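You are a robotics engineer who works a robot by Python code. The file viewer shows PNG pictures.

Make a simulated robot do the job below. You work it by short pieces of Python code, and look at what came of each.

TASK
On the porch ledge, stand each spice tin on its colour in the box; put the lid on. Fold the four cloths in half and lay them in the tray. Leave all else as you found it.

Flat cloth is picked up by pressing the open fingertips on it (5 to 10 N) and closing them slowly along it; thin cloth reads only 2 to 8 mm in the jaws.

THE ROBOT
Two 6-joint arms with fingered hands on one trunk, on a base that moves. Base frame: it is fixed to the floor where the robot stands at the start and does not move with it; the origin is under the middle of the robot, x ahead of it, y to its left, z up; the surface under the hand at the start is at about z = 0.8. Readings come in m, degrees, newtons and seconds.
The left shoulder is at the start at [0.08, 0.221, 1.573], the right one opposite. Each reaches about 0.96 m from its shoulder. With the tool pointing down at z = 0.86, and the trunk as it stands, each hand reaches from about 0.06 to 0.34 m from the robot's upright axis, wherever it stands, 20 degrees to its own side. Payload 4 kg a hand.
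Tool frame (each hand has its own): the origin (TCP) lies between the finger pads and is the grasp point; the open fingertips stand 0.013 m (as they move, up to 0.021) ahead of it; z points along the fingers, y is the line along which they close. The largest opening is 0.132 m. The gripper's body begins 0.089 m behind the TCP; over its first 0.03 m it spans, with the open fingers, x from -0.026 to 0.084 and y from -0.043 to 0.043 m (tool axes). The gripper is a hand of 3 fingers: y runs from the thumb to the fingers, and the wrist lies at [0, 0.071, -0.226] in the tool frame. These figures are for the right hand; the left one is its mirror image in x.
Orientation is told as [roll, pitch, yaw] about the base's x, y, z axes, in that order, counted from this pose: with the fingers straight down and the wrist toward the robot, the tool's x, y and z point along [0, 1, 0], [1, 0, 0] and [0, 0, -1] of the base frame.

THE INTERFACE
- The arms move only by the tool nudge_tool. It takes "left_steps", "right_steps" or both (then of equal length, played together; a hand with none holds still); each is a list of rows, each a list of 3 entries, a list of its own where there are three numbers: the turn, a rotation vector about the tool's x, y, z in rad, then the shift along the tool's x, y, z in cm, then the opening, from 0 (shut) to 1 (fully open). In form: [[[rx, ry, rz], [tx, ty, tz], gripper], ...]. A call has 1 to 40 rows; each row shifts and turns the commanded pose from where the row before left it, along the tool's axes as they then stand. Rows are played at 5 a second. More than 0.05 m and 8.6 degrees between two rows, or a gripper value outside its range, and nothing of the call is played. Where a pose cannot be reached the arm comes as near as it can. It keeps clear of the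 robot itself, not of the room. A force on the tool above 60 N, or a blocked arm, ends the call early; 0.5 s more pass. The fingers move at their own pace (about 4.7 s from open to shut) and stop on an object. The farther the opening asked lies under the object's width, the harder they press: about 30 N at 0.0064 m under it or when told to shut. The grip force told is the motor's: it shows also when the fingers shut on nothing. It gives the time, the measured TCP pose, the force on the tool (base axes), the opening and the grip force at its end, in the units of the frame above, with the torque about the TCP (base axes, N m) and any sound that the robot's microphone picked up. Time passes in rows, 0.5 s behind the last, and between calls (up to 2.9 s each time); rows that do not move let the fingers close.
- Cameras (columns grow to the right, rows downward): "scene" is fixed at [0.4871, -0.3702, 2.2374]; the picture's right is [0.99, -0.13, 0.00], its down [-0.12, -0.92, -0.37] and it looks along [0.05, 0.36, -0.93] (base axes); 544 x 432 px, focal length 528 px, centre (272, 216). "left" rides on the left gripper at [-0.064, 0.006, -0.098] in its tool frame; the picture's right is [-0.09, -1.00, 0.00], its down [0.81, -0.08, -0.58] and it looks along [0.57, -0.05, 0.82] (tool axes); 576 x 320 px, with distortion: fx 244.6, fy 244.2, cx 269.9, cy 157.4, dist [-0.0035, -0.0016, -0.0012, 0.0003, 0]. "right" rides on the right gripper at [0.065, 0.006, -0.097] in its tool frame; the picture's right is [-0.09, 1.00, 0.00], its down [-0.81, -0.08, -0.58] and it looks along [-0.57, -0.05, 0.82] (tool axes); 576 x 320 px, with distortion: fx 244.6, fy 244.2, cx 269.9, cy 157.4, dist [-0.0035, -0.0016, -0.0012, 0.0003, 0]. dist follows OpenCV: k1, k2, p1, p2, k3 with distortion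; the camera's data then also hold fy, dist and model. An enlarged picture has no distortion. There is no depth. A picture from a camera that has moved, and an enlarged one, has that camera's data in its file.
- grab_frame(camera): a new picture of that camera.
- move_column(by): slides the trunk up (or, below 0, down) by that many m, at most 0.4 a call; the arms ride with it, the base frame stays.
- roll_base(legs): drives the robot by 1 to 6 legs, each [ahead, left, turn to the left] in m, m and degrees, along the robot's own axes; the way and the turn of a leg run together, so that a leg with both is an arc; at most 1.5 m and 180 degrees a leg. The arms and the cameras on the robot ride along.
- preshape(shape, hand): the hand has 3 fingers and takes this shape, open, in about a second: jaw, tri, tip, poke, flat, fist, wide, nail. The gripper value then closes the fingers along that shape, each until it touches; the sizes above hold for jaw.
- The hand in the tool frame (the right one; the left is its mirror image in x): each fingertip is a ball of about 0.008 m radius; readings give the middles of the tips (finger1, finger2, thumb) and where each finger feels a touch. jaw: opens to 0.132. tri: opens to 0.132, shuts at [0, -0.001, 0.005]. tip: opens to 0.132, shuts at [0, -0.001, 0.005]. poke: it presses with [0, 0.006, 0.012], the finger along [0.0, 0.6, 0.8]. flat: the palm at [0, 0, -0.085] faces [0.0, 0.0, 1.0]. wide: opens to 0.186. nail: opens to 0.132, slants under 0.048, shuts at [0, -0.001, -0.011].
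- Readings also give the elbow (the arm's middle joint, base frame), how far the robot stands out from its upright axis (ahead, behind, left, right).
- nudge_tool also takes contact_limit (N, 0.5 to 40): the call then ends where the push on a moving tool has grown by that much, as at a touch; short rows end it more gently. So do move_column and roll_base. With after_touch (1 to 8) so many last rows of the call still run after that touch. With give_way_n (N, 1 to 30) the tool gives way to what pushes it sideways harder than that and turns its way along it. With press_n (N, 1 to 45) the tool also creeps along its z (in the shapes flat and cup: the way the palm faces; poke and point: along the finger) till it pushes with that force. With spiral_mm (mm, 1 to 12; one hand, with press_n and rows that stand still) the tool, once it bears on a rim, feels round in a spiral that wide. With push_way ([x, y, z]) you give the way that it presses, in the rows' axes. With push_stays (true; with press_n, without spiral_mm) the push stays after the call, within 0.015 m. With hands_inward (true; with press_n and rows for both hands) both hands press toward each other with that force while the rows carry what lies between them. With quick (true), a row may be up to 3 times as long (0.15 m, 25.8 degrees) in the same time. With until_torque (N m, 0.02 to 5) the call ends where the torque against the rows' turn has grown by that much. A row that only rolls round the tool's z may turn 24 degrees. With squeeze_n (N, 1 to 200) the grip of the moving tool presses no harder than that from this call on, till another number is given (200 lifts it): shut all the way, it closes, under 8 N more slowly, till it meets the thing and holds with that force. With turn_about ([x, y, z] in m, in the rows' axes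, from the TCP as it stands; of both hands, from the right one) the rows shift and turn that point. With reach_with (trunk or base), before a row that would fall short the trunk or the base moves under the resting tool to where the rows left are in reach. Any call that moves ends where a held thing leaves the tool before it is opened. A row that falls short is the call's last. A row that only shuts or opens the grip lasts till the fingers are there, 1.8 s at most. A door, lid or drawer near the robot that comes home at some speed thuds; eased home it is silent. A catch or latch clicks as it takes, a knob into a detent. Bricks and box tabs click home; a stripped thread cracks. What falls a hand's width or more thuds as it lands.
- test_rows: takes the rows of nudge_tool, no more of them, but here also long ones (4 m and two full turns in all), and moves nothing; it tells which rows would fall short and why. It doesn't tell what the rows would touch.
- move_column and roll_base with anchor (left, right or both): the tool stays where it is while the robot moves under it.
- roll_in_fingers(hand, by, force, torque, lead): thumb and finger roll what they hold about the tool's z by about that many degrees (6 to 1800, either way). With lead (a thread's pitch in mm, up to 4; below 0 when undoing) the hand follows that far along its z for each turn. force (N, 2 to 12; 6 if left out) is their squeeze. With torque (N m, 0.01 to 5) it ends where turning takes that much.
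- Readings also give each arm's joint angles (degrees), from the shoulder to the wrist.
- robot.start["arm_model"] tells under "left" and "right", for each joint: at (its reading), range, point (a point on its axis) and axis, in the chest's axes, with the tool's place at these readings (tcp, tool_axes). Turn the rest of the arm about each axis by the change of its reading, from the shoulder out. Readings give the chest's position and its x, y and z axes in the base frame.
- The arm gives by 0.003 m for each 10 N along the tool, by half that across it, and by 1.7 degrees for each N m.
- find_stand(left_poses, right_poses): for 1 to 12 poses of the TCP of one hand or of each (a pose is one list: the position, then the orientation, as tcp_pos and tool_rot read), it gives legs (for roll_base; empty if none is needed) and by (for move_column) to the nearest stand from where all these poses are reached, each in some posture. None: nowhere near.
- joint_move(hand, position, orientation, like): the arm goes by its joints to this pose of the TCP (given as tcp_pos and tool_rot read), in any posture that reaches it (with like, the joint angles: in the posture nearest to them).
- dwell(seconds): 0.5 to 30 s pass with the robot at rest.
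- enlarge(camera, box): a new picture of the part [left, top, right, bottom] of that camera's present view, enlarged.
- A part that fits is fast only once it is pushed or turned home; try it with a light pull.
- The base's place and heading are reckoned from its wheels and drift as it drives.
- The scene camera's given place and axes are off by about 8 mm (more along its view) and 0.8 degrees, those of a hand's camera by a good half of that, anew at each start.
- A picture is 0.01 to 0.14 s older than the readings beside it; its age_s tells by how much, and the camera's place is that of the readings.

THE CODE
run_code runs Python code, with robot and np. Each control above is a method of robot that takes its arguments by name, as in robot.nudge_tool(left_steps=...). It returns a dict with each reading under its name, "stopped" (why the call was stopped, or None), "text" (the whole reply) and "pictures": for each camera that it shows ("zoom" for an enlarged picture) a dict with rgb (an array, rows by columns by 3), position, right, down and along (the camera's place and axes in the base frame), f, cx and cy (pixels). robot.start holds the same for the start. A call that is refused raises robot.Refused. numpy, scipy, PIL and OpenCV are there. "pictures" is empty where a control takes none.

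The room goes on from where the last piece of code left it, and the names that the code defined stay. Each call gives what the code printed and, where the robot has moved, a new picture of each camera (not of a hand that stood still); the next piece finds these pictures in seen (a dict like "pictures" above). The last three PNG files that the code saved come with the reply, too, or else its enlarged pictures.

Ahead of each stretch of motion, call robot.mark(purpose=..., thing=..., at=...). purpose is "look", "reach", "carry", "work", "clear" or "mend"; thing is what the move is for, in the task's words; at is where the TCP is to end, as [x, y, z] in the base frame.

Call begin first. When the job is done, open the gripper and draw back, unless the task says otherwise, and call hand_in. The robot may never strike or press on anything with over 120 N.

Request:
begin()

```text
The code runs in /workdir/runs/start0.
t: 0.0
left_tcp_pos: [0.5722, 0.395, 0.9347]
left_tool_rot: [-0.1, 0.1, 0.0]
left_force: [0.0, 0.0, 0.0]
left_torque: [0.0, 0.0, 0.0]
left_width: 0.1319
left_grip_force: 0.1
left_shape: jaw
left_fingertips: [[-0.0124, 0.0731, 0.0047], [0.0115, 0.0741, 0.0051], [0.0, -0.0754, 0.0036]]
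left_joint angles: [17.2, 42.2, 0.0, 26.8, -11.4, -107.2, -16.8]
left_elbow: [0.347, 0.304, 1.321]
right_tcp_pos: [0.5587, -0.0964, 0.9358]
right_tool_rot: [0.0, 0.1, 0.0]
right_force: [0.0, 0.0, 0.0]
right_torque: [0.0, 0.0, 0.0]
right_width: 0.1319
right_grip_force: 0.0
right_shape: jaw
right_fingertips: [[0.012, 0.0734, 0.0049], [-0.012, 0.0734, 0.0048], [0.0002, -0.0759, 0.004]]
right_joint angles: [-12.8, 32.9, 0.0, 43.9, 9.0, -115.6, 13.8]
right_elbow: [0.31, -0.169, 1.279]
trunk travel left (down, up): [-0.826, 0.014]
robot x, y, heading: [-0.0023, 0.0016, 0.1]
stands out: [0.7, 0.29, 0.44, 0.3]
chest position: [0.0053, 0.0013, 1.5733]
chest axes: [[1.0, 0.0, -0.0034], [0.0, 1.0, -0.0008], [0.0034, 0.0008, 1.0]]
at 0 s; pictures: scene, right, left
```

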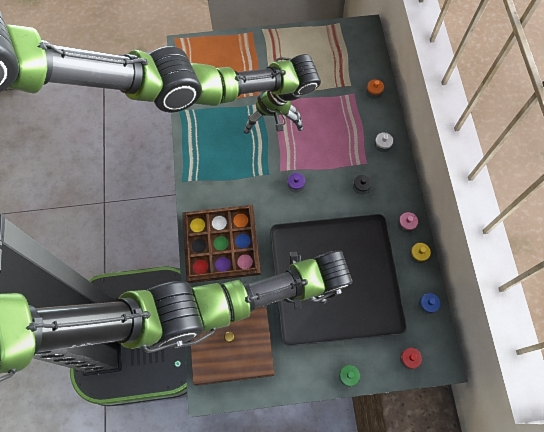

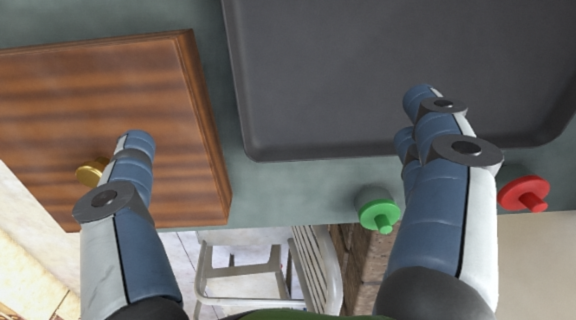

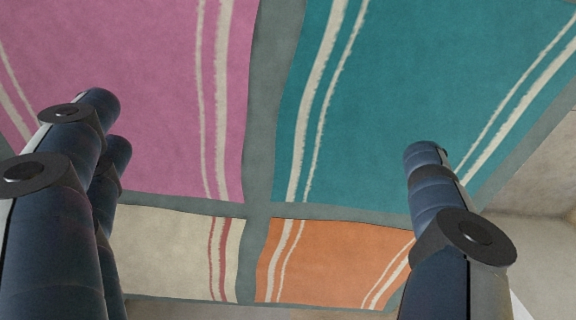

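```python
import numpy as np, cv2
from PIL import Image
print(robot.start.keys())
print(robot.start['text'] if 'text' in robot.start else '')
for k,v in robot.start['pictures'].items():
    print(k,{a:(b if a!='rgb' else b.shape) for a,b in v.items()})
print(robot.start['arm_model'])
S={}
for name,box in dict(box=[175,195,275,290],all=[160,0,480,420],tins=[330,195,460,400]).items():
    r=robot.enlarge(camera='scene',box=box)
    S[name]=r['pictures']['zoom']
    print(name,{a:(b if a!='rgb' else b.shape) for a,b in S[name].items()})
```

```text
dict_keys(['stopped', 'text', 't', 'left_tcp_pos', 'left_tool_rot', 'left_force', 'left_torque', 'left_width', 'left_grip_force', 'left_shape', 'left_fingertips', 'left_joint angles', 'left_elbow', 'right_tcp_pos', 'right_tool_rot', 'right_force', 'right_torque', 'right_width', 'right_grip_force', 'right_shape', 'right_fingertips', 'right_joint angles', 'right_elbow', 'trunk travel left (down, up)', 'robot x, y, heading', 'stands out', 'chest position', 'chest axes', 'pictures', 'arm_model'])
t: 0.0
left_tcp_pos: [0.5722, 0.395, 0.9347]
left_tool_rot: [-0.1, 0.1, 0.0]
left_force: [0.0, 0.0, 0.0]
left_torque: [0.0, 0.0, 0.0]
left_width: 0.1319
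left_grip_force: 0.1
left_shape: jaw
left_fingertips: [[-0.0124, 0.0731, 0.0047], [0.0115, 0.0741, 0.0051], [0.0, -0.0754, 0.0036]]
left_joint angles: [17.2, 42.2, 0.0, 26.8, -11.4, -107.2, -16.8]
left_elbow: [0.347, 0.304, 1.321]
right_tcp_pos: [0.5587, -0.0964, 0.9358]
right_tool_rot: [0.0, 0.1, 0.0]
right_force: [0.0, 0.0, 0.0]
right_torque: [0.0, 0.0, 0.0]
right_width: 0.1319
right_grip_force: 0.0
right_shape: jaw
right_fingertips: [[0.012, 0.0734, 0.0049], [-0.012, 0.0734, 0.0048], [0.0002, -0.0759, 0.004]]
right_joint angles: [-12.8, 32.9, 0.0, 43.9, 9.0, -115.6, 13.8]
right_elbow: [0.31, -0.169, 1.279]
trunk travel left (down, up): [-0.826, 0.014]
robot x, y, heading: [-0.0023, 0.0016, 0.1]
stands out: [0.7, 0.29, 0.44, 0.3]
chest position: [0.0053, 0.0013, 1.5733]
chest axes: [[1.0, 0.0, -0.0034], [0.0, 1.0, -0.0008], [0.0034, 0.0008, 1.0]]
scene {'position': array([ 0.4871, -0.3702,  2.2374]), 'right': array([ 0.9917, -0.1286,  0.    ]), 'down': array([-0.1196, -0.9223, -0.3675]), 'along': array([ 0.0473,  0.3645, -0.93  ]), 'f': 528.1, 'cx': 272.0, 'cy': 216.0, 'age_s': 0.086, 'rgb': (432, 544, 3)}
right {'position': array([ 0.5647, -0.0323,  1.0332]), 'right': array([ 0.9957, -0.0928, -0.0021]), 'down': array([-0.0747, -0.8137,  0.5764]), 'along': array([-0.0552, -0.5738, -0.8172]), 'f': 244.6, 'cx': 269.9, 'cy': 157.4, 'fy': 244.2, 'dist': array([-0.0035, -0.0016, -0.0012,  0.0003,  0.    ]), 'model': 'radial', 'age_s': 0.042, 'rgb': (320, 576, 3)}
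left {'position': array([0.578 , 0.3303, 1.0331]), 'right': array([-0.9957, -0.0931,  0.0025]), 'down': array([-0.0749,  0.8154,  0.574 ]), 'along': array([-0.0555,  0.5713, -0.8189]), 'f': 244.6, 'cx': 269.9, 'cy': 157.4, 'fy': 244.2, 'dist': array([-0.0035, -0.0016, -0.0012,  0.0003,  0.    ]), 'model': 'radial', 'age_s': 0.033, 'rgb': (320, 576, 3)}
{'left': {'at': [17.23, 42.18, 0.0, 26.79, -11.44, -107.23, -16.81], 'range': [[-107.0, 107.0], [-66.0, 124.0], [0.0, 0.0], [2.0, 147.0], [-164.0, 164.0], [-115.0, 115.0], [-172.0, 172.0]], 'point': [[0.0743, 0.2194, 0.1042], [0.0747, 0.2195, 0.0006], [0.1471, 0.242, -0.0825], [0.3429, 0.3026, -0.2509], [0.4277, 0.3289, -0.3252], [0.6353, 0.3933, -0.4079], [0.5906, 0.3933, -0.4618]], 'axis': [[-0.0034, -0.0008, 1.0], [0.2962, -0.9551, 0.0002], [0.0, 0.0, 0.0], [0.2962, -0.9551, 0.0002], [-0.8927, -0.2768, 0.3556], [0.223, -0.9571, -0.1852], [0.6385, -0.0001, 0.7696]], 'slides': [False, False, False, False, False, False, False], 'tcp': [0.5658, 0.3934, -0.634], 'tool_axes': [[-0.0004, 1.0, 0.0005], [1.0, 0.0004, 0.0056], [0.0056, 0.0005, -1.0]]}, 'right': {'at': [-12.77, 32.87, 0.0, 43.86, 9.04, -115.6, 13.8], 'range': [[-107.0, 107.0], [-66.0, 124.0], [0.0, 0.0], [2.0, 147.0], [-164.0, 164.0], [-115.0, 115.0], [-172.0, 172.0]], 'point': [[0.0743, -0.2222, 0.1038], [0.0747, -0.2221, 0.0002], [0.1345, -0.2086, -0.0941], [0.3052, -0.1699, -0.2933], [0.4008, -0.1482, -0.3551], [0.6218, -0.0981, -0.4077], [0.5771, -0.0981, -0.4615]], 'axis': [[0.0034, 0.0008, -1.0], [0.221, -0.9753, -0.0001], [0.0, 0.0, 0.0], [0.221, -0.9753, -0.0001], [0.95, 0.2153, -0.2262], [0.1836, -0.971, -0.153], [-0.6383, 0.0006, -0.7698]], 'slides': [False, False, False, False, False, False, False], 'tcp': [0.5524, -0.098, -0.6337], 'tool_axes': [[0.0,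 1.0, 0.0008], [1.0, 0.0, 0.0058], [0.0058, 0.0008, -1.0]]}}
box {'position': array([ 0.4871, -0.3702,  2.2374]), 'right': array([ 0.9917, -0.1286,  0.    ]), 'down': array([-0.1196, -0.9223, -0.3675]), 'along': array([ 0.0473,  0.3645, -0.93  ]), 'f': 2401.6, 'cx': 485.7, 'cy': 95.5, 'age_s': 0.086, 'rgb': (432, 544, 3)}
all {'position': array([ 0.4871, -0.3702,  2.2374]), 'right': array([ 0.9917, -0.1286,  0.    ]), 'down': array([-0.1196, -0.9223, -0.3675]), 'along': array([ 0.0473,  0.3645, -0.93  ]), 'f': 543.2, 'cx': 264.2, 'cy': 222.2, 'age_s': 0.086, 'rgb': (432, 544, 3)}
tins {'position': array([ 0.4871, -0.3702,  2.2374]), 'right': array([ 0.9917, -0.1286,  0.    ]), 'down': array([-0.1196, -0.9223, -0.3675]), 'along': array([ 0.0473,  0.3645, -0.93  ]), 'f': 1112.9, 'cx': 12.8, 'cy': 44.3, 'age_s': 0.086, 'rgb': (432, 544, 3)}
at 0 s; pictures: 002_zoom.png, 003_zoom.png, 004_zoom.png
```

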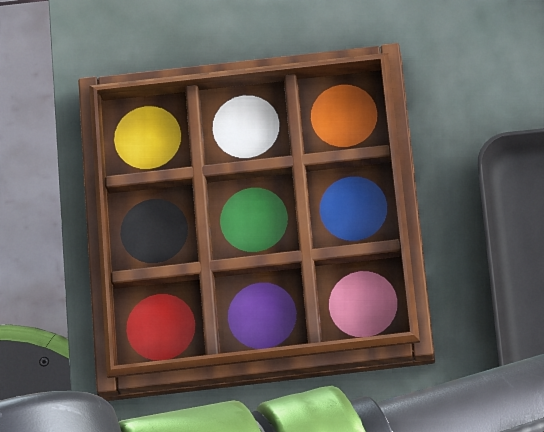

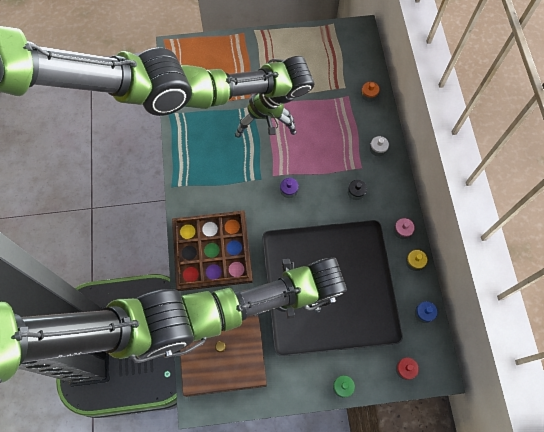

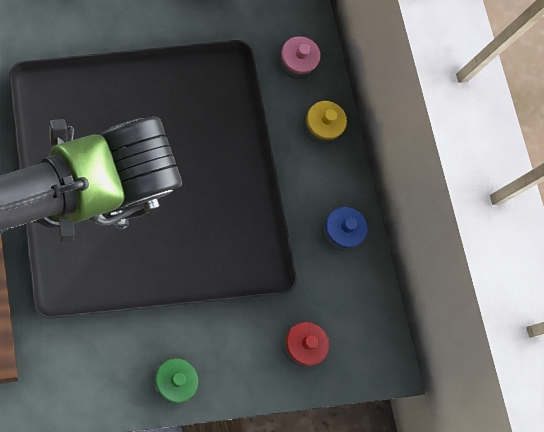

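```python
def zoom(cam,box,save=None):
    r=robot.enlarge(camera=cam,box=list(box))
    p=r['pictures']['zoom']
    return p
S['r_green']=zoom('right',[330,170,430,250])
S['r_lid']=zoom('right',[40,120,240,250])
S['r_red']=zoom('right',[480,150,576,230])
```

```text
at 0 s; pictures: 005_zoom.png, 006_zoom.png, 007_zoom.png
```

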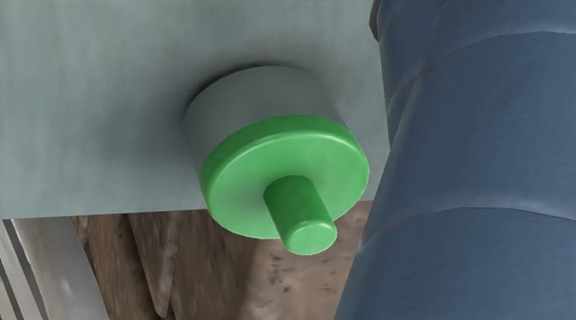

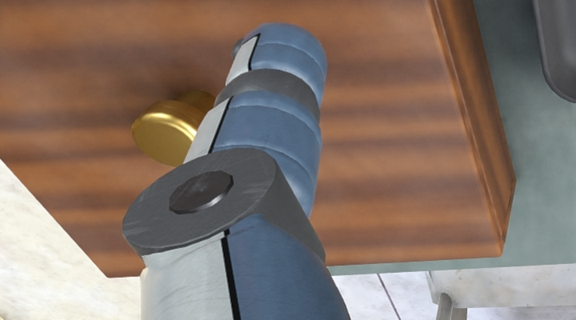

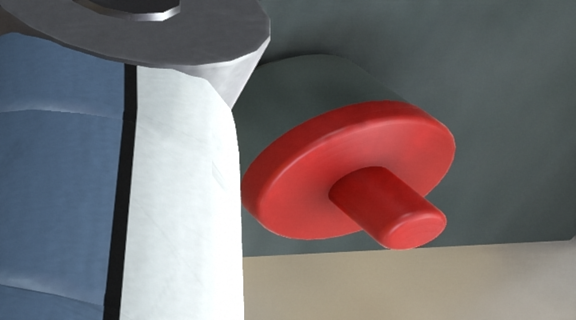

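```python
S['lid']=zoom('scene',[180,300,290,390])
S['cl']=zoom('scene',[160,10,400,200])
S['g']=zoom('scene',[330,335,430,400])
```

```text
at 0 s; pictures: 008_zoom.png, 009_zoom.png, 010_zoom.png
```

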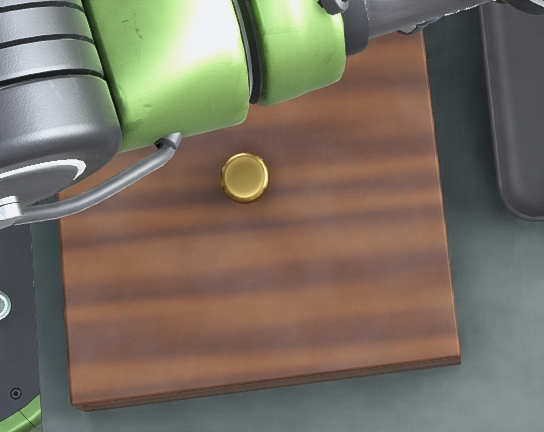

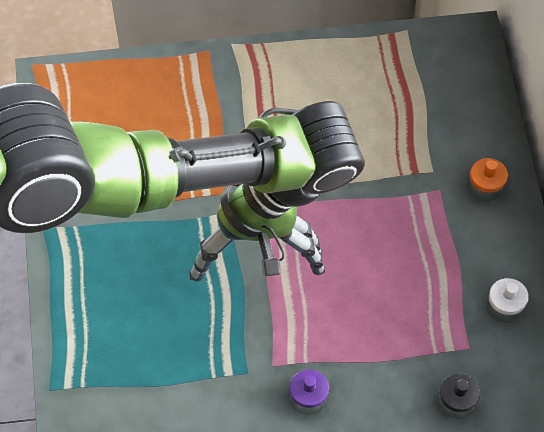

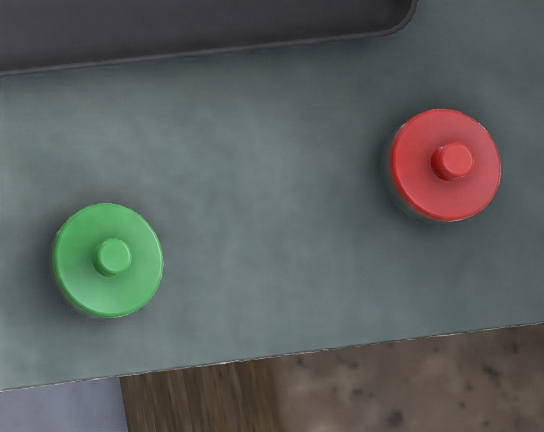

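```python
from scipy.spatial.transform import Rotation as Rot
def ray(p,u,v):
    fx=p['f']; fy=p.get('fy',fx)
    if p.get('dist') is not None:
        K=np.array([[fx,0,p['cx']],[0,fy,p['cy']],[0,0,1]])
        x,y=cv2.undistortPoints(np.array([[[u,v]]],float),K,np.array(p['dist'],float))[0,0]
    else:
        x=(u-p['cx'])/fx; y=(v-p['cy'])/fy
    d=x*np.array(p['right'])+y*np.array(p['down'])+np.array(p['along'])
    return np.array(p['position'],float), d/np.linalg.norm(d)
def onz(p,u,v,z):
    o,d=ray(p,u,v); return o+d*(z-o[2])/d[2]
def proj(p,X):
    X=np.asarray(X,float)-p['position']
    x=X@p['right']/(X@p['along']); y=X@p['down']/(X@p['along'])
    if p.get('dist') is not None:
        k1,k2,p1,p2,k3=p['dist']; r2=x*x+y*y
        s=1+k1*r2+k2*r2*r2+k3*r2**3
        x,y=x*s+2*p1*x*y+p2*(r2+2*x*x), y*s+p1*(r2+2*y*y)+2*p2*x*y
    return np.array([p['cx']+p['f']*x,p['cy']+p.get('fy',p['f'])*y]).T
def tri(*obs):
    A=np.zeros((3,3));b=np.zeros(3);R=[]
    for p,u,v in obs:
        o,d=ray(p,u,v);M=np.eye(3)-np.outer(d,d);A+=M;b+=M@o;R.append((o,M))
    X=np.linalg.solve(A,b)
    return X,[round(float(np.linalg.norm(M@(X-o))),4) for o,M in R]
np.set_printoptions(precision=4,suppress=True)
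P0=robot.start['pictures']
print('green knob top',tri((S['r_green'],311,238),(S['g'],114,255)))
print('red knob top',tri((S['r_red'],415,229),(S['g'],455,159)))
print('lid knob top',tri((S['r_lid'],165,138),(S['lid'],245,178)))
print('lid corner',tri((S['r_lid'],502,256),(S['lid'],460,356)))
print('lid corner2',tri((S['r_lid'],106,277),(S['lid'],72,404)))
# cloth corners: left camera
print('teal corner', tri((P0['left'],271,202),(S['cl'],228,214)))
print('pink corner', tri((P0['left'],244,204),(S['cl'],265,205)))
print('beige corner', tri((P0['left'],237,303),(S['cl'],231,44)))
print('orange corner', tri((P0['left'],255,302),(S['cl'],211,51)))
for n,(u,v) in dict(tl=(167,35),tr=(379,15),br=(467,383),bl=(189,416)).items(): print(n,onz(P0['scene'],u,v,0.8))
```

```text
green knob top (array([ 0.6909, -0.2822,  0.8443]), [0.0104, 0.0104])
red knob top (array([ 0.8619, -0.2631,  0.8394]), [0.0099, 0.0099])
lid knob top (array([ 0.4048, -0.1492,  0.8769]), [0.0024, 0.0024])
lid corner (array([ 0.5015, -0.2512,  0.8507]), [0.0067, 0.0067])
lid corner2 (array([ 0.3022, -0.2496,  0.8495]), [0.0018, 0.0018])
teal corner (array([0.5635, 0.5698, 0.8036]), [0.0111, 0.0111])
pink corner (array([0.6092, 0.5897, 0.789 ]), [0.0191, 0.0191])
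beige corner (array([0.6053, 0.8852, 0.7879]), [0.0097, 0.0097])
orange corner (array([0.5707, 0.8694, 0.793 ]), [0.0127, 0.0127])
tl [0.2924 0.8922 0.8   ]
tr [1.0215 0.8841 0.8   ]
br [ 1.0032 -0.3354  0.8   ]
bl [ 0.2803 -0.3226  0.8   ]
at 0 s; pictures: none, as the robot has not moved
```

```python
sc=P0['scene']
tins_px=dict(green=(350,375),red=(412,357),blue=(430,302),yellow=(421,251),pink=(408,220),black=(363,183),purple=(296,181),white=(385,141),orange=(376,87))
for k,(u,v) in tins_px.items(): print(k,onz(sc,u,v,0.83))
for n,(u,v) in dict(tl=(80,79),tr=(398,45),br=(435,355),bl=(98,391)).items(): print('box',n,onz(S['box'],u,v,0.83))
for n,(u,v) in dict(tl=(271,224),tr=(386,214),br=(407,334),bl=(283,345)).items(): print('tray',n,onz(sc,u,v,0.82))
for n,(u,v) in dict(teal_bl=(50,389),teal_br=(247,374),pink_bl=(273,365),pink_br=(469,348),pink_tr=(441,191),beige_br=(433,173),beige_tr=(408,31),beige_tl=(231,44),or_tr=(211,51),or_tl=(33,65)).items(): print(n,onz(S['cl'],u,v,0.80))
AM=robot.start['arm_model']
R0=np.array([[0,1,0],[1,0,0],[0,0,-1]],float).T
def rpy2R(r): return Rot.from_euler('xyz',r,degrees=True).as_matrix()@R0
def R2rpy(R): return Rot.from_matrix(R@R0.T).as_euler('xyz',degrees=True)
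def fk(h,q,pts=False):
    m=AM[h]; T=np.eye(4); P=[]
    for i in range(7):
        ax=np.array(m['axis'][i]); pt=np.array(m['point'][i])
        P.append(T[:3,:3]@pt+T[:3,3])
        if i==2: continue
        R=Rot.from_rotvec(ax/np.linalg.norm(ax)*np.radians(q[i]-m['at'][i])).as_matrix()
        M=np.eye(4);M[:3,:3]=R;M[:3,3]=pt-R@pt; T=T@M
    p=T[:3,:3]@np.array(m['tcp'])+T[:3,3]; R=T[:3,:3]@np.array(m['tool_axes']).T
    return (p,R,np.array(P)) if pts else (p,R)
print(fk('right',AM['right']['at'],True))
S['wall']=zoom('scene',[380,0,544,432])
S['base']=zoom('scene',[0,200,220,432])
```

```text
green [ 0.7005 -0.2785  0.83  ]
red [ 0.868 -0.255  0.83 ]
blue [ 0.9485 -0.1202  0.83  ]
yellow [0.9578 0.0237 0.83  ]
pink [0.9424 0.1193 0.83  ]
black [0.8372 0.2504 0.83  ]
purple [0.643  0.2822 0.83  ]
white [0.9304 0.3801 0.83  ]
orange [0.9424 0.5753 0.83  ]
box tl [0.3059 0.2255 0.83  ]
box tr [0.5079 0.2228 0.83  ]
box br [0.5066 0.0181 0.83  ]
box bl [0.3031 0.022  0.83  ]
tray tl [0.5532 0.1612 0.82  ]
tray tr [0.8867 0.1491 0.82  ]
tray br [ 0.8709 -0.1944  0.82  ]
tray bl [ 0.5409 -0.1804  0.82  ]
teal_bl [0.3066 0.339  0.8   ]
teal_br [0.5683 0.3273 0.8   ]
pink_bl [0.6045 0.3361 0.8   ]
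pink_br [0.8692 0.3274 0.8   ]
pink_tr [0.8782 0.5781 0.8   ]
beige_br [0.8725 0.6095 0.8   ]
beige_tr [0.8818 0.8656 0.8   ]
beige_tl [0.614  0.8756 0.8   ]
or_tr [0.5828 0.8664 0.8   ]
or_tl [0.3169 0.8747 0.8   ]
(array([ 0.5524, -0.098 , -0.6337]), array([[ 0.    ,  1.    ,  0.0058],
       [ 1.    ,  0.    ,  0.0008],
       [ 0.0008,  0.0058, -1.    ]]), array([[ 0.0743, -0.2222,  0.1038],
       [ 0.0747, -0.2221,  0.0002],
       [ 0.1345, -0.2086, -0.0941],
       [ 0.3052, -0.1699, -0.2933],
       [ 0.4008, -0.1482, -0.3551],
       [ 0.6218, -0.0981, -0.4077],
       [ 0.5771, -0.0981, -0.4615]]))
at 0 s; pictures: 011_zoom.png, 012_zoom.png
```

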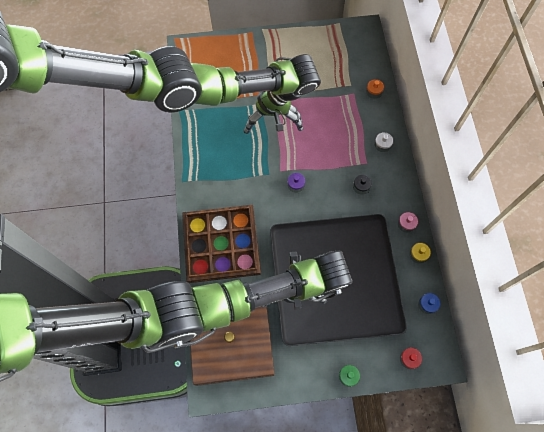

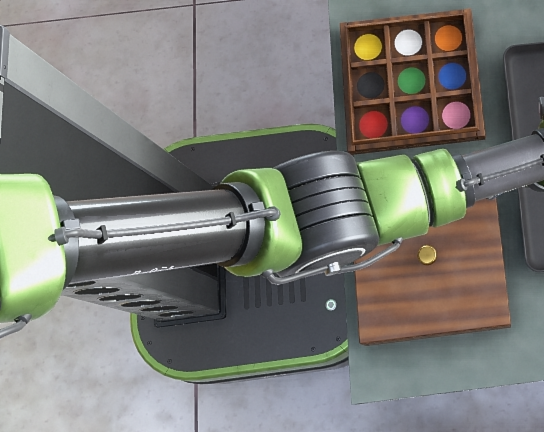

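```python
for z in (0.2,0.3):
    print(z,[onz(S['base'],u,v,z)[:2] for u,v in [(130,320),(250,125),(330,130),(250,378),(345,360),(335,240)]])
# wall
for z in (0.9,1.0,1.1,1.2): print('wall top inner',z,onz(sc,402,0,z),onz(sc,515,423,z),' outer',onz(sc,435,0,z),onz(sc,544,400,z))
for yaw in (0,90,-90,180):
    for pitch in (0,):
        try:
            r=robot.find_stand(right_poses=[[0.95,-0.12,0.85,0,pitch,yaw],[0.35,0.06,0.85,0,pitch,yaw]])
            print(yaw,pitch,r['text'])
        except Exception as e: print(yaw,e)
S['wall2']=zoom('scene',[430,300,544,432])
S['wall3']=zoom('scene',[340,0,480,110])
S['rr']=zoom('right',[150,200,420,320])
```

```text
0.2 [array([-0.2343, -0.0925]), array([0.0167, 0.2813]), array([0.1862, 0.2481]), array([-0.0005, -0.2328]), array([ 0.1859, -0.2233]), array([0.1816, 0.0132])]
0.3 [array([-0.1989, -0.1061]), array([0.0398, 0.2493]), array([0.201 , 0.2178]), array([ 0.0234, -0.2396]), array([ 0.2007, -0.2305]), array([ 0.1966, -0.0056])]
wall top inner 0.9 [1.0709 0.8478 0.9   ] [ 1.0558 -0.4402  0.9   ]  outer [1.1772 0.834  0.9   ] [ 1.1399 -0.3994  0.9   ]
wall top inner 1.0 [1.0272 0.7567 1.    ] [ 1.0133 -0.4349  1.    ]  outer [1.1256 0.744  1.    ] [ 1.091  -0.3972  1.    ]
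wall top inner 1.1 [0.9836 0.6657 1.1   ] [ 0.9708 -0.4297  1.1   ]  outer [1.074  0.6539 1.1   ] [ 1.0422 -0.395   1.1   ]
wall top inner 1.2 [0.9399 0.5746 1.2   ] [ 0.9283 -0.4245  1.2   ]  outer [1.0224 0.5639 1.2   ] [ 0.9934 -0.3928  1.2   ]
0 0 legs: None
by: None
90 0 legs: [[0.15, 0.15, 0.0], [0.0, 0.0, 60.0]]
by: -0.2
-90 0 legs: [[0.225, -0.075, 0.0], [0.0, 0.0, 30.0]]
by: -0.3
180 0 legs: [[0.225, 0.0, 0.0], [0.0, 0.0, 15.0]]
by: -0.2
at 0 s; pictures: scene, 017_zoom.png, 018_zoom.png, 019_zoom.png
```

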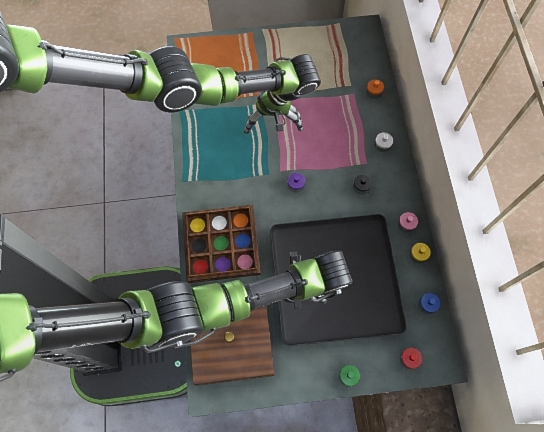

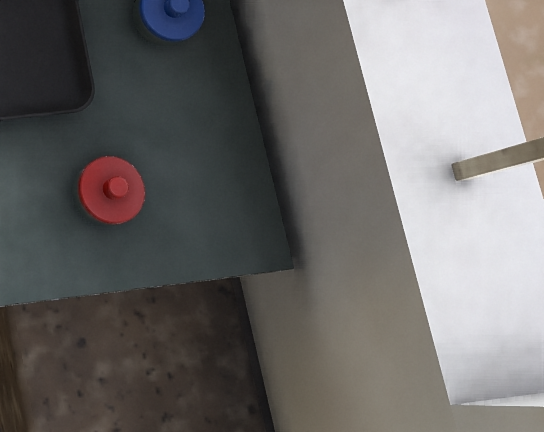

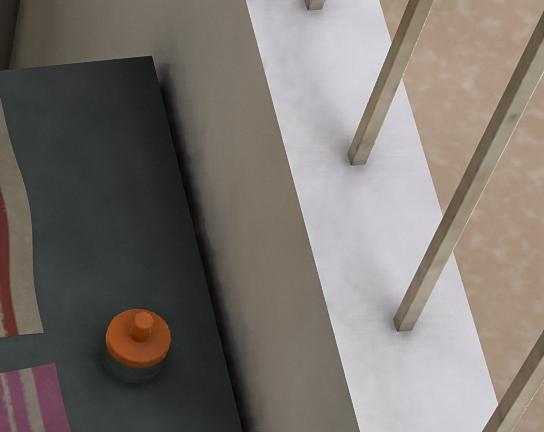

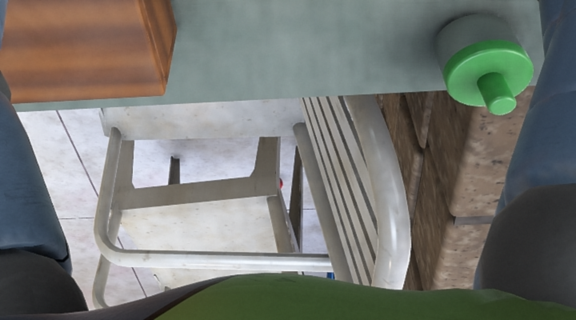

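```python
IDX=[0,1,3,4,5,6]
def rod(a,t):
    K=np.array([[0,-a[2],a[1]],[a[2],0,-a[0]],[-a[1],a[0],0]])
    return np.eye(3)+np.sin(t)*K+(1-np.cos(t))*K@K
MOD={}
for h in AM:
    m=AM[h]
    MOD[h]=dict(ax=[np.array(m['axis'][i])/np.linalg.norm(m['axis'][i]) for i in IDX],pt=[np.array(m['point'][i]) for i in IDX],at=np.array(m['at'])[IDX],rg=np.array(m['range'])[IDX],tcp=np.array(m['tcp']),R=Rot.from_matrix(np.array(m['tool_axes']).T).as_matrix())
def fk6(h,q):
    m=MOD[h];R=np.eye(3);t=np.zeros(3);P=[];A=[]
    for i in range(6):
        P.append(R@m['pt'][i]+t);A.append(R@m['ax'][i])
        Ri=rod(m['ax'][i],np.radians(q[i]-m['at'][i]))
        t=R@(m['pt'][i]-Ri@m['pt'][i])+t;R=R@Ri
    return R@m['tcp']+t,R@m['R'],np.array(P),np.array(A)
def ik(h,p,R,q0,it=40):
    q=np.array(q0,float)
    for k in range(it):
        pp,RR,P,A=fk6(h,q)
        e=np.r_[p-pp,0.3*Rot.from_matrix(R@RR.T).as_rotvec()]
        if np.linalg.norm(e)<2e-4: break
        J=np.r_[np.cross(A,pp-P).T,0.3*A.T]
        dq=J.T@np.linalg.solve(J@J.T+1e-4*np.eye(6),e)
        dq*=min(1,0.4/np.abs(dq).max())
        q+=np.degrees(dq); q[2]=max(q[2],-5)
    m=MOD[h]; marg=np.minimum(q-m['rg'][:,0],m['rg'][:,1]-q)
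    return q,np.linalg.norm(e),marg.min(),P
def track(h,poses,chest,q0):
    q=q0;out=[]
    for p,R in poses:
        q,e,mg,P=ik(h,np.array(p)-chest,R,q); out.append((q.copy(),e,mg,P+chest))
    return out
qs={h:MOD[h]['at'].copy() for h in MOD}
def seed(h,yaw,chest):
    s=1 if h=='left' else -1
    return track(h,[(chest+np.array([0.5,s*0.22,-0.5]),rpy2R([0,0,y])) for y in np.linspace(0,yaw,8)],chest,qs[h])[-1][0]
def chk(h,pts,chest,yaw,pitch=0):
    q0=seed(h,yaw,chest);res=[]
    for p in pts:
        R=Rot.from_euler('y',-pitch,degrees=True).as_matrix()@rpy2R([0,0,yaw])
        q,e,mg,P=ik(h,np.array(p)-chest,R,q0)
        res.append('%s e%.0f m%.0f el%.2f'%(np.round(q).astype(int),e*1000,mg,P[2][2]+chest[2]))
    return res
pts=[(0.95,-0.12,0.85),(0.95,0.12,0.85),(0.87,-0.26,0.85),(0.345,0.06,0.86),(0.47,0.18,0.95),(0.345,0.18,0.95)]
for bx,cz in ((0.2,1.3),(0.25,1.35)):
  for yaw in (90,135,-90,-135):
    print(bx,cz,yaw); 
    for p,s in zip(pts,chk('right',pts,np.array([bx,0.12,cz]),yaw)): print('   ',p,s)
```

```text
0.2 1.3 90
    (0.95, -0.12, 0.85) [ -4  58  29 -40 -90 -84] e0 m25 el1.13
    (0.95, 0.12, 0.85) [-23  68  10 -35 -94 -64] e53 m8 el1.13
    (0.87, -0.26, 0.85) [   8   38   66  -40  -96 -106] e0 m19 el1.03
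    (0.345, 0.06, 0.86) [ -73  -16  139  -31 -159  -43] e0 m-44 el0.93
    (0.47, 0.18, 0.95) [ -61   16  121  -70 -161  -92] e0 m-46 el0.95
    (0.345, 0.18, 0.95) [ -79   11  129  -83 -173  -91] e0 m-58 el0.94
0.2 1.3 135
    (0.95, -0.12, 0.85) [  -3   43   58  -30  -73 -130] e0 m42 el1.05
    (0.95, 0.12, 0.85) [ -24   61   23  -39  -72 -103] e0 m21 el1.15
    (0.87, -0.26, 0.85) [  11   30   80  -22  -76 -147] e0 m25 el1.00
    (0.345, 0.06, 0.86) [ -85  -21  143  -49 -139  -84] e0 m-24 el0.94
    (0.47, 0.18, 0.95) [ -66   11  128  -62 -137 -117] e0 m-22 el0.94
    (0.345, 0.18, 0.95) [ -87    8  133  -72 -150 -111] e0 m-35 el0.93
0.2 1.3 -90
    (0.95, -0.12, 0.85) [  7  60  24  40 -90  81] e0 m22 el1.15
    (0.95, 0.12, 0.85) [-13  64  17  40 -75  94] e8 m15 el1.21
    (0.87, -0.26, 0.85) [  21   45   53   39 -110   79] e0 m5 el1.06
    (0.345, 0.06, 0.86) [-53 -41 153  23 -79 145] e0 m-6 el0.99
    (0.47, 0.18, 0.95) [ -47    2  141   28 -109  154] e0 m6 el0.93
    (0.345, 0.18, 0.95) [ -72   -8  151   12 -105  169] e0 m-4 el0.92
0.2 1.3 -135
    (0.95, -0.12, 0.85) [  6  43  56  31 -75 127] e0 m40 el1.05
    (0.95, 0.12, 0.85) [-15  48  48  21 -62 146] e0 m26 el1.08
    (0.87, -0.26, 0.85) [ 21  35  72  36 -88 119] e0 m27 el1.01
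    (0.345, 0.06, 0.86) [-80 -41 153 -22 -78 213] e0 m-41 el0.99
    (0.47, 0.18, 0.95) [ -58    0  143   -8 -104  188] e0 m-16 el0.93
    (0.345, 0.18, 0.95) [ -85   -6  149  -26 -109  204] e0 m-32 el0.92
0.25 1.35 90
    (0.95, -0.12, 0.85) [ -5  43  49 -40 -94 -87] e0 m21 el1.10
    (0.95, 0.12, 0.85) [-25  63  10 -35 -92 -60] e29 m8 el1.15
    (0.87, -0.26, 0.85) [   9   28   75  -40  -94 -105] e0 m21 el1.04
    (0.345, 0.06, 0.86) [ -85  -21  134   -6 -153  -10] e0 m-38 el0.99
    (0.47, 0.18, 0.95) [ -68    9  121  -49 -161  -65] e0 m-46 el0.99
    (0.345, 0.18, 0.95) [ -87    5  126  -12 -171  -14] e0 m-56 el0.98
0.25 1.35 135
    (0.95, -0.12, 0.85) [  -3   32   68  -30  -73 -130] e0 m42 el1.05
    (0.95, 0.12, 0.85) [ -25   45   44  -38  -77 -105] e0 m38 el1.12
    (0.87, -0.26, 0.85) [  12   21   86  -21  -73 -147] e0 m25 el1.01
    (0.345, 0.06, 0.86) [ -98  -24  136  -36 -140  -59] e0 m-25 el0.99
    (0.47, 0.18, 0.95) [ -74    4  127  -56 -138 -102] e0 m-23 el0.98
    (0.345, 0.18, 0.95) [ -95    2  129  -59 -151  -88] e0 m-36 el0.98
0.25 1.35 -90
    (0.95, -0.12, 0.85) [  8  44  47  40 -96  84] e0 m19 el1.11
    (0.95, 0.12, 0.85) [-14  48  40  39 -80  99] e0 m35 el1.13
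    (0.87, -0.26, 0.85) [  23   35   63   39 -111   77] e0 m4 el1.07
    (0.345, 0.06, 0.86) [-78 -47 147   9 -60 166] e0 m0 el1.07
    (0.47, 0.18, 0.95) [-56  -9 141  22 -97 155] e0 m6 el0.97
    (0.345, 0.18, 0.95) [-85 -17 148   4 -91 176] e0 m-4 el0.98
0.25 1.35 -135
    (0.95, -0.12, 0.85) [  7  33  67  32 -75 127] e0 m40 el1.06
    (0.95, 0.12, 0.85) [-17  37  60  20 -62 148] e0 m24 el1.07
    (0.87, -0.26, 0.85) [ 23  25  79  36 -87 116] e0 m28 el1.03
    (0.345, 0.06, 0.86) [-105  -43  145  -34  -82  239] e0 m-67 el1.05
    (0.47, 0.18, 0.95) [-68 -10 142 -14 -94 197] e0 m-25 el0.97
    (0.345, 0.18, 0.95) [ -97  -13  145  -31 -103  217] e0 m-45 el0.98
at 0 s; pictures: none, as the robot has not moved
```

```python
import time
# analytic-ish check of wrist geometry
for h in MOD:
    p,R,P,A=fk6(h,MOD[h]['at'])
    print(h,'L1',np.linalg.norm(P[2]-P[1]),'L2',np.linalg.norm(P[4]-P[2]),'wrist in tool',R.T@(P[4]-p),'axis in tool',R.T@A[5], 'fore axis',A[3],(P[4]-P[2])/np.linalg.norm(P[4]-P[2]), np.cross(P[4]-P[3],A[3]))
def amap(h,dz,r,yaws):
    # dz = tcp z - chest z ; r radial distance from shoulder ; yaw relative to radial
    s=1 if h=='left' else -1
    sh=MOD[h]['pt'][1]; p=np.array([sh[0]+r,sh[1],dz]); out=''
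    for yw in yaws:
        q0=np.array([0,30,70,(-1 if yw>0 else 1)*(-s)*25,-80,yw*s*1.0]) 
        q0[5]=yw*s; q0[3]=s*np.sign(yw)*25
        q,e,mg,P=ik(h,p,rpy2R([0,0,yw]),q0,25)
        out+= '#' if (e<1e-3 and mg>4) else ('+' if e<1e-3 and mg>0 else '.')
    return out
yaws=np.arange(-180,181,15)
t=time.time()
for dz in (-0.35,-0.45,-0.55,-0.65):
    print('dz',dz)
    for r in (0.1,0.15,0.2,0.25,0.3,0.4,0.5,0.6,0.65,0.7,0.75): print('  %.2f'%r,amap('right',dz,r,yaws))
print(time.time()-t)
```

```text
left L1 0.3769470785136821 L2 0.3440541381817693 wrist in tool [-0.      0.0708 -0.2257] axis in tool [ 0.      0.6428 -0.766 ] fore axis [-0.8927 -0.2768  0.3556] [ 0.8499  0.2636 -0.4563] [0. 0. 0.]
right L1 0.3768253441582718 L2 0.3442065658874043 wrist in tool [ 0.0001  0.0707 -0.2256] axis in tool [-0.     -0.6427  0.7661] fore axis [ 0.95    0.2153 -0.2262] [ 0.9198  0.2086 -0.3324] [-0.  0. -0.]
dz -0.35
  0.10 .........................
  0.15 .........................
  0.20 .........................
  0.25 .........................
  0.30 ...+.................+...
  0.40 .+##.................##+.
  0.50 .####...............####.
  0.60 .#####+...........+#####.
  0.65 .######...........######.
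  0.70 .######...........######.
  0.75 .###.................###.
dz -0.45
  0.10 .........................
  0.15 .........................
  0.20 ....+...............+....
  0.25 .++##+.............+##++.
  0.30 .####+.............+####.
  0.40 .#####.............#####.
  0.50 .#####+...........+#####.
  0.60 .######+.........+######.
  0.65 .#######.........#######.
  0.70 .#####.............#####.
  0.75 .#.....................#.
dz -0.55
  0.10 .#####+...........+#####.
  0.15 .#####+...........+#####.
  0.20 .#####+...........+#####.
  0.25 .######...........######.
  0.30 .######...........######.
  0.40 .######...........######.
  0.50 .#######.........#######.
  0.60 .########.......########.
  0.65 .#####.............#####.
  0.70 .##...................##.
  0.75 .........................
dz -0.65
  0.10 .#######+.......+#######.
  0.15 .#######+.......+#######.
  0.20 .#######+.......+#######.
  0.25 .#######+.......+#######.
  0.30 .#######+.......+#######.
  0.40 .########.......########.
  0.50 .#######################.
  0.60 .####...............####.
  0.65 .#.....................#.
  0.70 .........................
  0.75 .........................
1.8758571147918701
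at 0 s; pictures: none, as the robot has not moved
```

```python
from scipy.spatial.transform import Slerp
ST=dict(robot.start)
LOG=[]
def upd(r):
    global ST
    for k,v in r.items():
        if k!='pictures': ST[k]=v
    return r
def pose(h): return np.array(ST[h+'_tcp_pos'],float), rpy2R(ST[h+'_tool_rot'])
def qnow(h): return np.array(ST[h+'_joint angles'])[IDX]
def chestT(): return np.array(ST['chest position']), np.array(ST['chest axes']).T
def to_rows(p0,R0_,poses,grips):
    rows=[];p,R=p0,R0_
    for (pn,Rn),g in zip(poses,grips):
        rows.append([Rot.from_matrix(R.T@Rn).as_rotvec().tolist(),(R.T@(pn-p)*100).tolist(),float(np.clip(g,0,1))]); p,R=pn,Rn
    return rows
def ease(n,a=0.25):
    # trapezoid progress 0..1 at n rows
    t=np.linspace(0,1,400); v=np.minimum(1,np.minimum(t,1-t)/a+0.12); s=np.cumsum(v); s=(s-s[0])/(s[-1]-s[0])
    return np.interp(np.arange(1,n+1)/n,t,s)
def jpath(h,p1,R1,qseed,n):
    c,C=chestT(); q0=qnow(h)
    q1,e,mg,P=ik(h,C.T@(np.array(p1)-c),C.T@R1,qseed)
    p0,R0_=pose(h); pf,Rf,_,_=fk6(h,q0); off=p0-(C@pf+c); dR=Rot.from_matrix(R0_@(C@Rf).T).as_rotvec()
    out=[]
    for s in ease(n):
        pf,Rf,_,_=fk6(h,q0+(q1-q0)*s); out.append((C@pf+c+off*(1-s),Rot.from_rotvec(dR*(1-s)).as_matrix()@C@Rf))
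    print(h,'q1',q1.round(),'e',round(e,4),'marg',round(mg,1))
    return out
def rowmax(rows): return max(np.linalg.norm(r[1]) for r in rows), np.degrees(max(np.linalg.norm(r[0]) for r in rows))
n=26
pr=jpath('right',[0.27,-0.39,1.09],rpy2R([0,0,100]),[40,0,110,-25,-90,-140],n)
pl=jpath('left',[0.40,0.27,1.09],rpy2R([0,0,-140]),[10,0,110,25,-90,140],n)
for a,b in list(zip(pr,pl))[::3]: print(a[0],R2rpy(a[1]).round(),b[0],R2rpy(b[1]).round())
rr=to_rows(*pose('right'),pr,np.linspace(1,0.35,n)); rl=to_rows(*pose('left'),pl,np.linspace(1,0.35,n))
print(rowmax(rr),rowmax(rl))
print(robot.test_rows(left_steps=rl,right_steps=rr)['text'])
```

```text
right q1 [  29.  -25.  138.  -30.  -85. -134.] e 0.0001 marg 8.9
left q1 [  1. -15. 130. -24. -83. 215.] e 0.0 marg -43.0
[ 0.5601 -0.0989  0.9347] [ 1. -1.  1.] [0.5739 0.3981 0.9338] [ 2. -1.  1.]
[ 0.5683 -0.1189  0.9288] [ 5. -6.  6.] [0.5829 0.4202 0.9327] [13. -7. 12.]
[ 0.5697 -0.1577  0.9287] [  8. -16.  18.] [0.5793 0.4498 0.9513] [ 27. -25.  32.]
[ 0.5507 -0.2016  0.9399] [  6. -25.  33.] [0.5463 0.4582 0.9849] [ 27. -47.  59.]
[ 0.512  -0.2459  0.9591] [ -0. -28.  51.] [0.4939 0.4398 1.0138] [ -0. -58. 110.]
[ 0.4567 -0.2899  0.9845] [ -7. -25.  69.] [0.4414 0.3997 1.03  ] [-27. -46. 160.]
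[ 0.3885 -0.3326  1.0177] [ -9. -16.  83.] [0.407  0.3473 1.0413] [ -27.  -25. -172.]
[ 0.3169 -0.3696  1.0585] [-5. -6. 94.] [0.3975 0.2975 1.0636] [ -13.   -7. -153.]
[ 0.2754 -0.3878  1.0861] [-1. -1. 99.] [0.3995 0.2729 1.0864] [  -2.   -1. -141.]
(np.float64(3.158069072935208), np.float64(5.744094225656799)) (np.float64(2.2902537468730544), np.float64(11.715934229754312))
left hand would fall short: row 20, 21, 22, 23, 24, 25, 26 (row 20: joint 6 at its end (1 is at the shoulder); short by 0.008 m and 5.0 degrees; another posture of the arm reaches the last pose; with reach_with the robot looks for a place from which the rows are in reach)
left fingertips at the last pose, as now bent (base frame): [[0.333, 0.23, 1.087], [0.349, 0.212, 1.087], [0.455, 0.317, 1.088]]
right fingertips at the last pose, as now bent (base frame): [[0.244, -0.32, 1.086], [0.267, -0.316, 1.086], [0.281, -0.465, 1.087]]
at 0 s; pictures: scene
```

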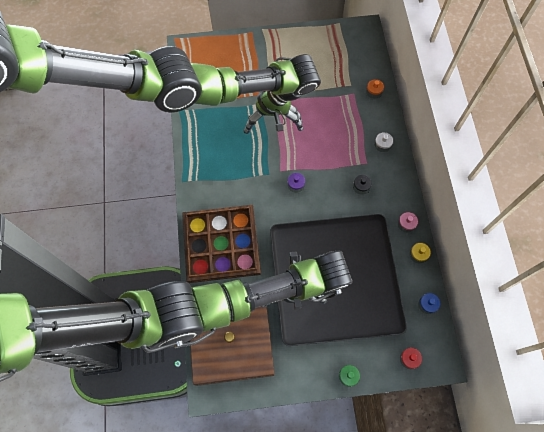

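```python
n=24
pr=jpath('right',[0.27,-0.39,1.09],rpy2R([0,0,100]),[40,0,110,-25,-90,-140],n)
pl=jpath('left',[0.40,0.27,1.09],rpy2R([0,0,-130]),[10,0,110,-25,-90,-140],n)
rr=to_rows(*pose('right'),pr,np.linspace(1,0.35,n)); rl=to_rows(*pose('left'),pl,np.linspace(1,0.35,n))
print(rowmax(rr),rowmax(rl),min(p[0][2] for p in pl))
t=robot.test_rows(left_steps=rl,right_steps=rr)['text'];print(t)
PICS=[dict(P0,st=dict(ST))]
if 'fall short' not in t and max(rowmax(rr)[1],rowmax(rl)[1])<8.5:
    robot.mark(purpose='reach',thing='spice tins (hands into working posture, with a view under the ledge)',at=[0.27,-0.39,1.09])
    r=upd(robot.nudge_tool(left_steps=rl,right_steps=rr)); print(r['text']); PICS.append(dict(r['pictures'],st=dict(ST)))
```

```text
right q1 [  29.  -25.  138.  -30.  -85. -134.] e 0.0001 marg 8.9
left q1 [  -1.  -13.  129.  -30.  -88. -136.] e 0.0 marg 17.7
(np.float64(3.466439231294065), np.float64(6.230778087305255)) (np.float64(2.2866243189131756), np.float64(7.177898648297876)) 0.9286595554106103
every row is in reach
left fingertips at the last pose, as now bent (base frame): [[0.341, 0.219, 1.086], [0.359, 0.204, 1.086], [0.446, 0.326, 1.088]]
right fingertips at the last pose, as now bent (base frame): [[0.243, -0.32, 1.085], [0.267, -0.316, 1.085], [0.281, -0.465, 1.086]]
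t: 5.5
left_tcp_pos: [0.3981, 0.2684, 1.0913]
left_tool_rot: [0.0, 0.0, -130.1]
left_force: [0.2, -0.3, -0.1]
left_torque: [0.03, 0.03, 0.0]
left_width: 0.0464
left_grip_force: 0.0
left_shape: jaw
left_fingertips: [[-0.012, 0.0311, 0.0043], [0.0117, 0.0307, 0.0052], [-0.0003, -0.0319, 0.0046]]
left_joint angles: [-1.4, -13.7, 0.0, 129.9, -30.1, -88.7, -135.5]
left_elbow: [0.028, 0.222, 1.2]
right_tcp_pos: [0.2683, -0.3913, 1.0899]
right_tool_rot: [-0.3, 0.0, 99.9]
right_force: [0.2, 0.1, -0.4]
right_torque: [-0.02, 0.03, -0.03]
right_width: 0.0456
right_grip_force: 0.0
right_shape: jaw
right_fingertips: [[0.0121, 0.0295, 0.005], [-0.0119, 0.0299, 0.0049], [0.0, -0.0317, 0.0043]]
right_joint angles: [30.1, -25.8, 0.0, 138.4, -29.4, -84.8, -134.5]
right_elbow: [-0.032, -0.156, 1.219]
left joints allow a turn about the tool's z of: [30.0, -40.0]
right joints allow a turn about the tool's z of: [40.0, 0.0]
trunk travel left (down, up): [-0.826, 0.014]
robot x, y, heading: [-0.0023, 0.0016, 0.1]
stands out: [0.45, 0.29, 0.33, 0.46]
chest position: [0.001, -0.0, 1.5733]
chest axes: [[1.0, 0.0, -0.0006], [0.0, 1.0, 0.0], [0.0006, 0.0, 1.0]]
at 5 s; pictures: scene, right, left
```

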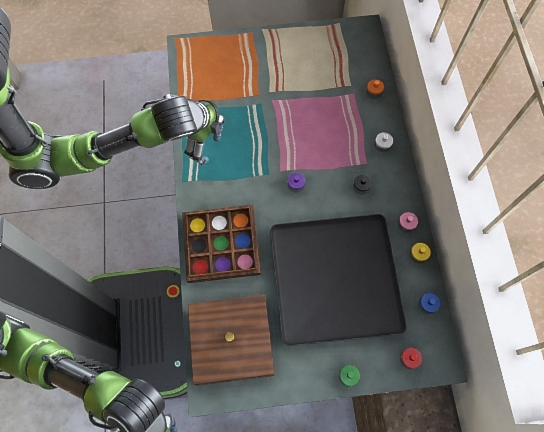

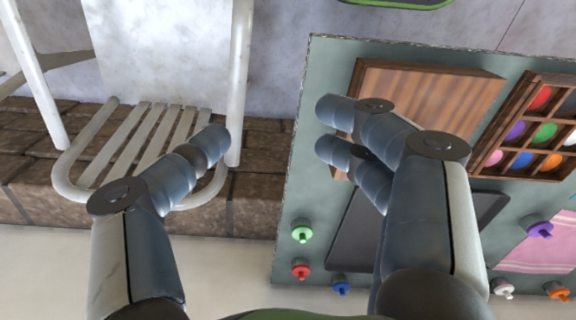

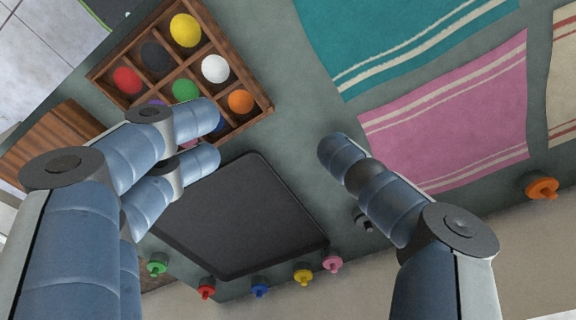

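```python
P1=PICS[-1]
for k in ('right','left'): print(k,{a:b for a,b in P1[k].items() if a!='rgb'})
S['under']=zoom('right',[240,0,576,150])
S['lbox']=zoom('left',[80,0,280,150])
S['rbox']=zoom('right',[420,50,576,200])
for z in (0,0.25): print([onz(P1['right'],u,v,z) for u,v in [(310,33),(400,42),(500,50),(575,58),(400,9),(280,200),(280,120)]])
```

```text
Traceback (most recent call last):
  File "code11", line 3, in <module>
    for k in ('right','left'): print(k,{a:b for a,b in P1[k].items() if a!='rgb'})
                                                       ~~^^^
KeyError: 'right'
at 5 s; pictures: none, as the robot has not moved
```

```python
PICS[-1]=dict(seen,st=dict(ST))
P1=PICS[-1]
for k in ('right','left'): print(k,{a:b for a,b in P1[k].items() if a!='rgb'})
S['under']=zoom('right',[240,0,576,150])
S['lbox']=zoom('left',[80,0,280,150])
S['rbox']=zoom('right',[420,50,576,200])
for z in (0,0.25): print([onz(P1['right'],u,v,z) for u,v in [(310,33),(400,42),(500,50),(575,58),(400,9),(280,200),(280,120)]])
```

```text
right {'position': array([ 0.2028, -0.3973,  1.187 ]), 'right': array([-0.0794,  0.9968, -0.0004]), 'down': array([0.8127, 0.065 , 0.579 ]), 'along': array([ 0.5773,  0.0458, -0.8153]), 'f': 244.6, 'cx': 269.9, 'cy': 157.4, 'fy': 244.2, 'dist': array([-0.0035, -0.0016, -0.0012,  0.0003,  0.    ]), 'model': 'radial', 'age_s': 0.052}
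left {'position': array([0.345 , 0.3042, 1.1895]), 'right': array([ 0.5702,  0.8215, -0.0009]), 'down': array([ 0.6724, -0.4661,  0.5749]), 'along': array([ 0.4719, -0.3284, -0.8183]), 'f': 244.6, 'cx': 269.9, 'cy': 157.4, 'fy': 244.2, 'dist': array([-0.0035, -0.0016, -0.0012,  0.0003,  0.    ]), 'model': 'radial', 'age_s': 0.043}
[array([ 0.3639, -0.2091,  0.    ]), array([0.3676, 0.1973, 0.    ]), array([0.363 , 0.6653, 0.    ]), array([0.3665, 1.0392, 0.    ]), array([0.2447, 0.1487, 0.    ]), array([ 1.3926, -0.2339,  0.    ]), array([ 0.7932, -0.2962,  0.    ])]
[array([ 0.33  , -0.2487,  0.25  ]), array([0.3329, 0.0721, 0.25  ]), array([0.3293, 0.4415, 0.25  ]), array([0.3321, 0.7367, 0.25  ]), array([0.2359, 0.0337, 0.25  ]), array([ 1.142 , -0.2683,  0.25  ]), array([ 0.6689, -0.3175,  0.25  ])]
at 5 s; pictures: 026_zoom.png, 027_zoom.png, 028_zoom.png
```

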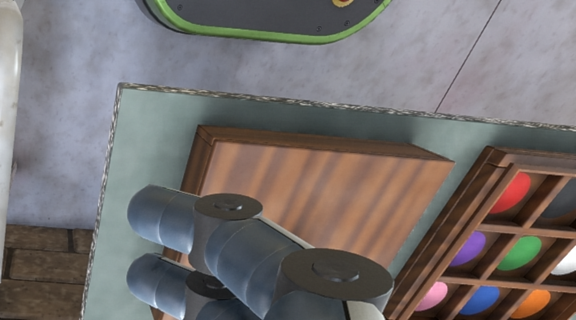

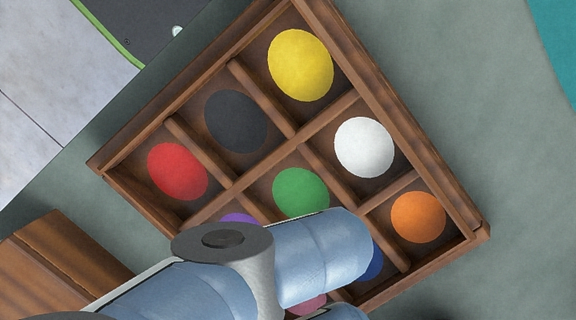

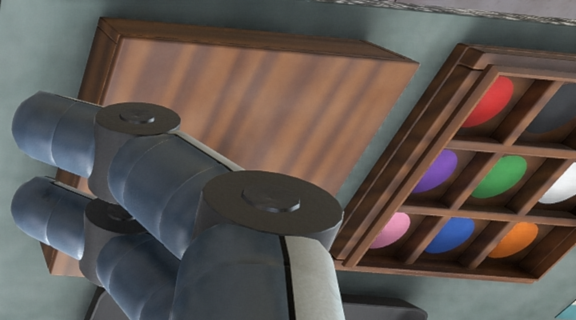

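```python
def zc(cam,u,v,k=6):
    W,H=(544,432) if cam=='scene' else (576,320)
    w,h=W/k,H/k
    l=min(max(0,u-w/2),W-w);t=min(max(0,v-h/2),H-h)
    return zoom(cam,[l,t,l+w,t+h])
def show(name,*ps,cols=2,scale=1):
    ims=[p['rgb'] if isinstance(p,dict) else p for p in ps]
    H=max(i.shape[0] for i in ims);W=max(i.shape[1] for i in ims)
    rows=(len(ims)+cols-1)//cols
    M=np.zeros((rows*H,min(cols,len(ims))*W,3),np.uint8)
    for k,i in enumerate(ims): M[k//cols*H:k//cols*H+i.shape[0],k%cols*W:k%cols*W+i.shape[1]]=i
    if scale!=1: M=cv2.resize(M,None,fx=scale,fy=scale,interpolation=cv2.INTER_CUBIC)
    Image.fromarray(M).save(name+'.png')
T={k:zc('scene',*tins_px[k]) for k in tins_px}
S['box6']=zoom('scene',[172,202,272,284])
S['lid5']=zoom('scene',[175,290,290,388])
S['l_tins1']=zoom('left',[135,240,279,320]); S['l_tins2']=zoom('left',[270,200,414,280]); S['l_or']=zc('left',540,185)
S['r_tins1']=zoom('right',[250,220,394,300]); S['r_tins2']=zoom('right',[432,220,576,320])
show('a',S['box6'],scale=2)
show('b',S['l_tins1'],S['l_tins2'],S['r_tins1'],S['r_tins2'])
show('c',*[T[k]['rgb'][116:316,172:372] for k in T],cols=3,scale=1.5)
```

```text
at 5 s; pictures: a.png, b.png, c.png
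```

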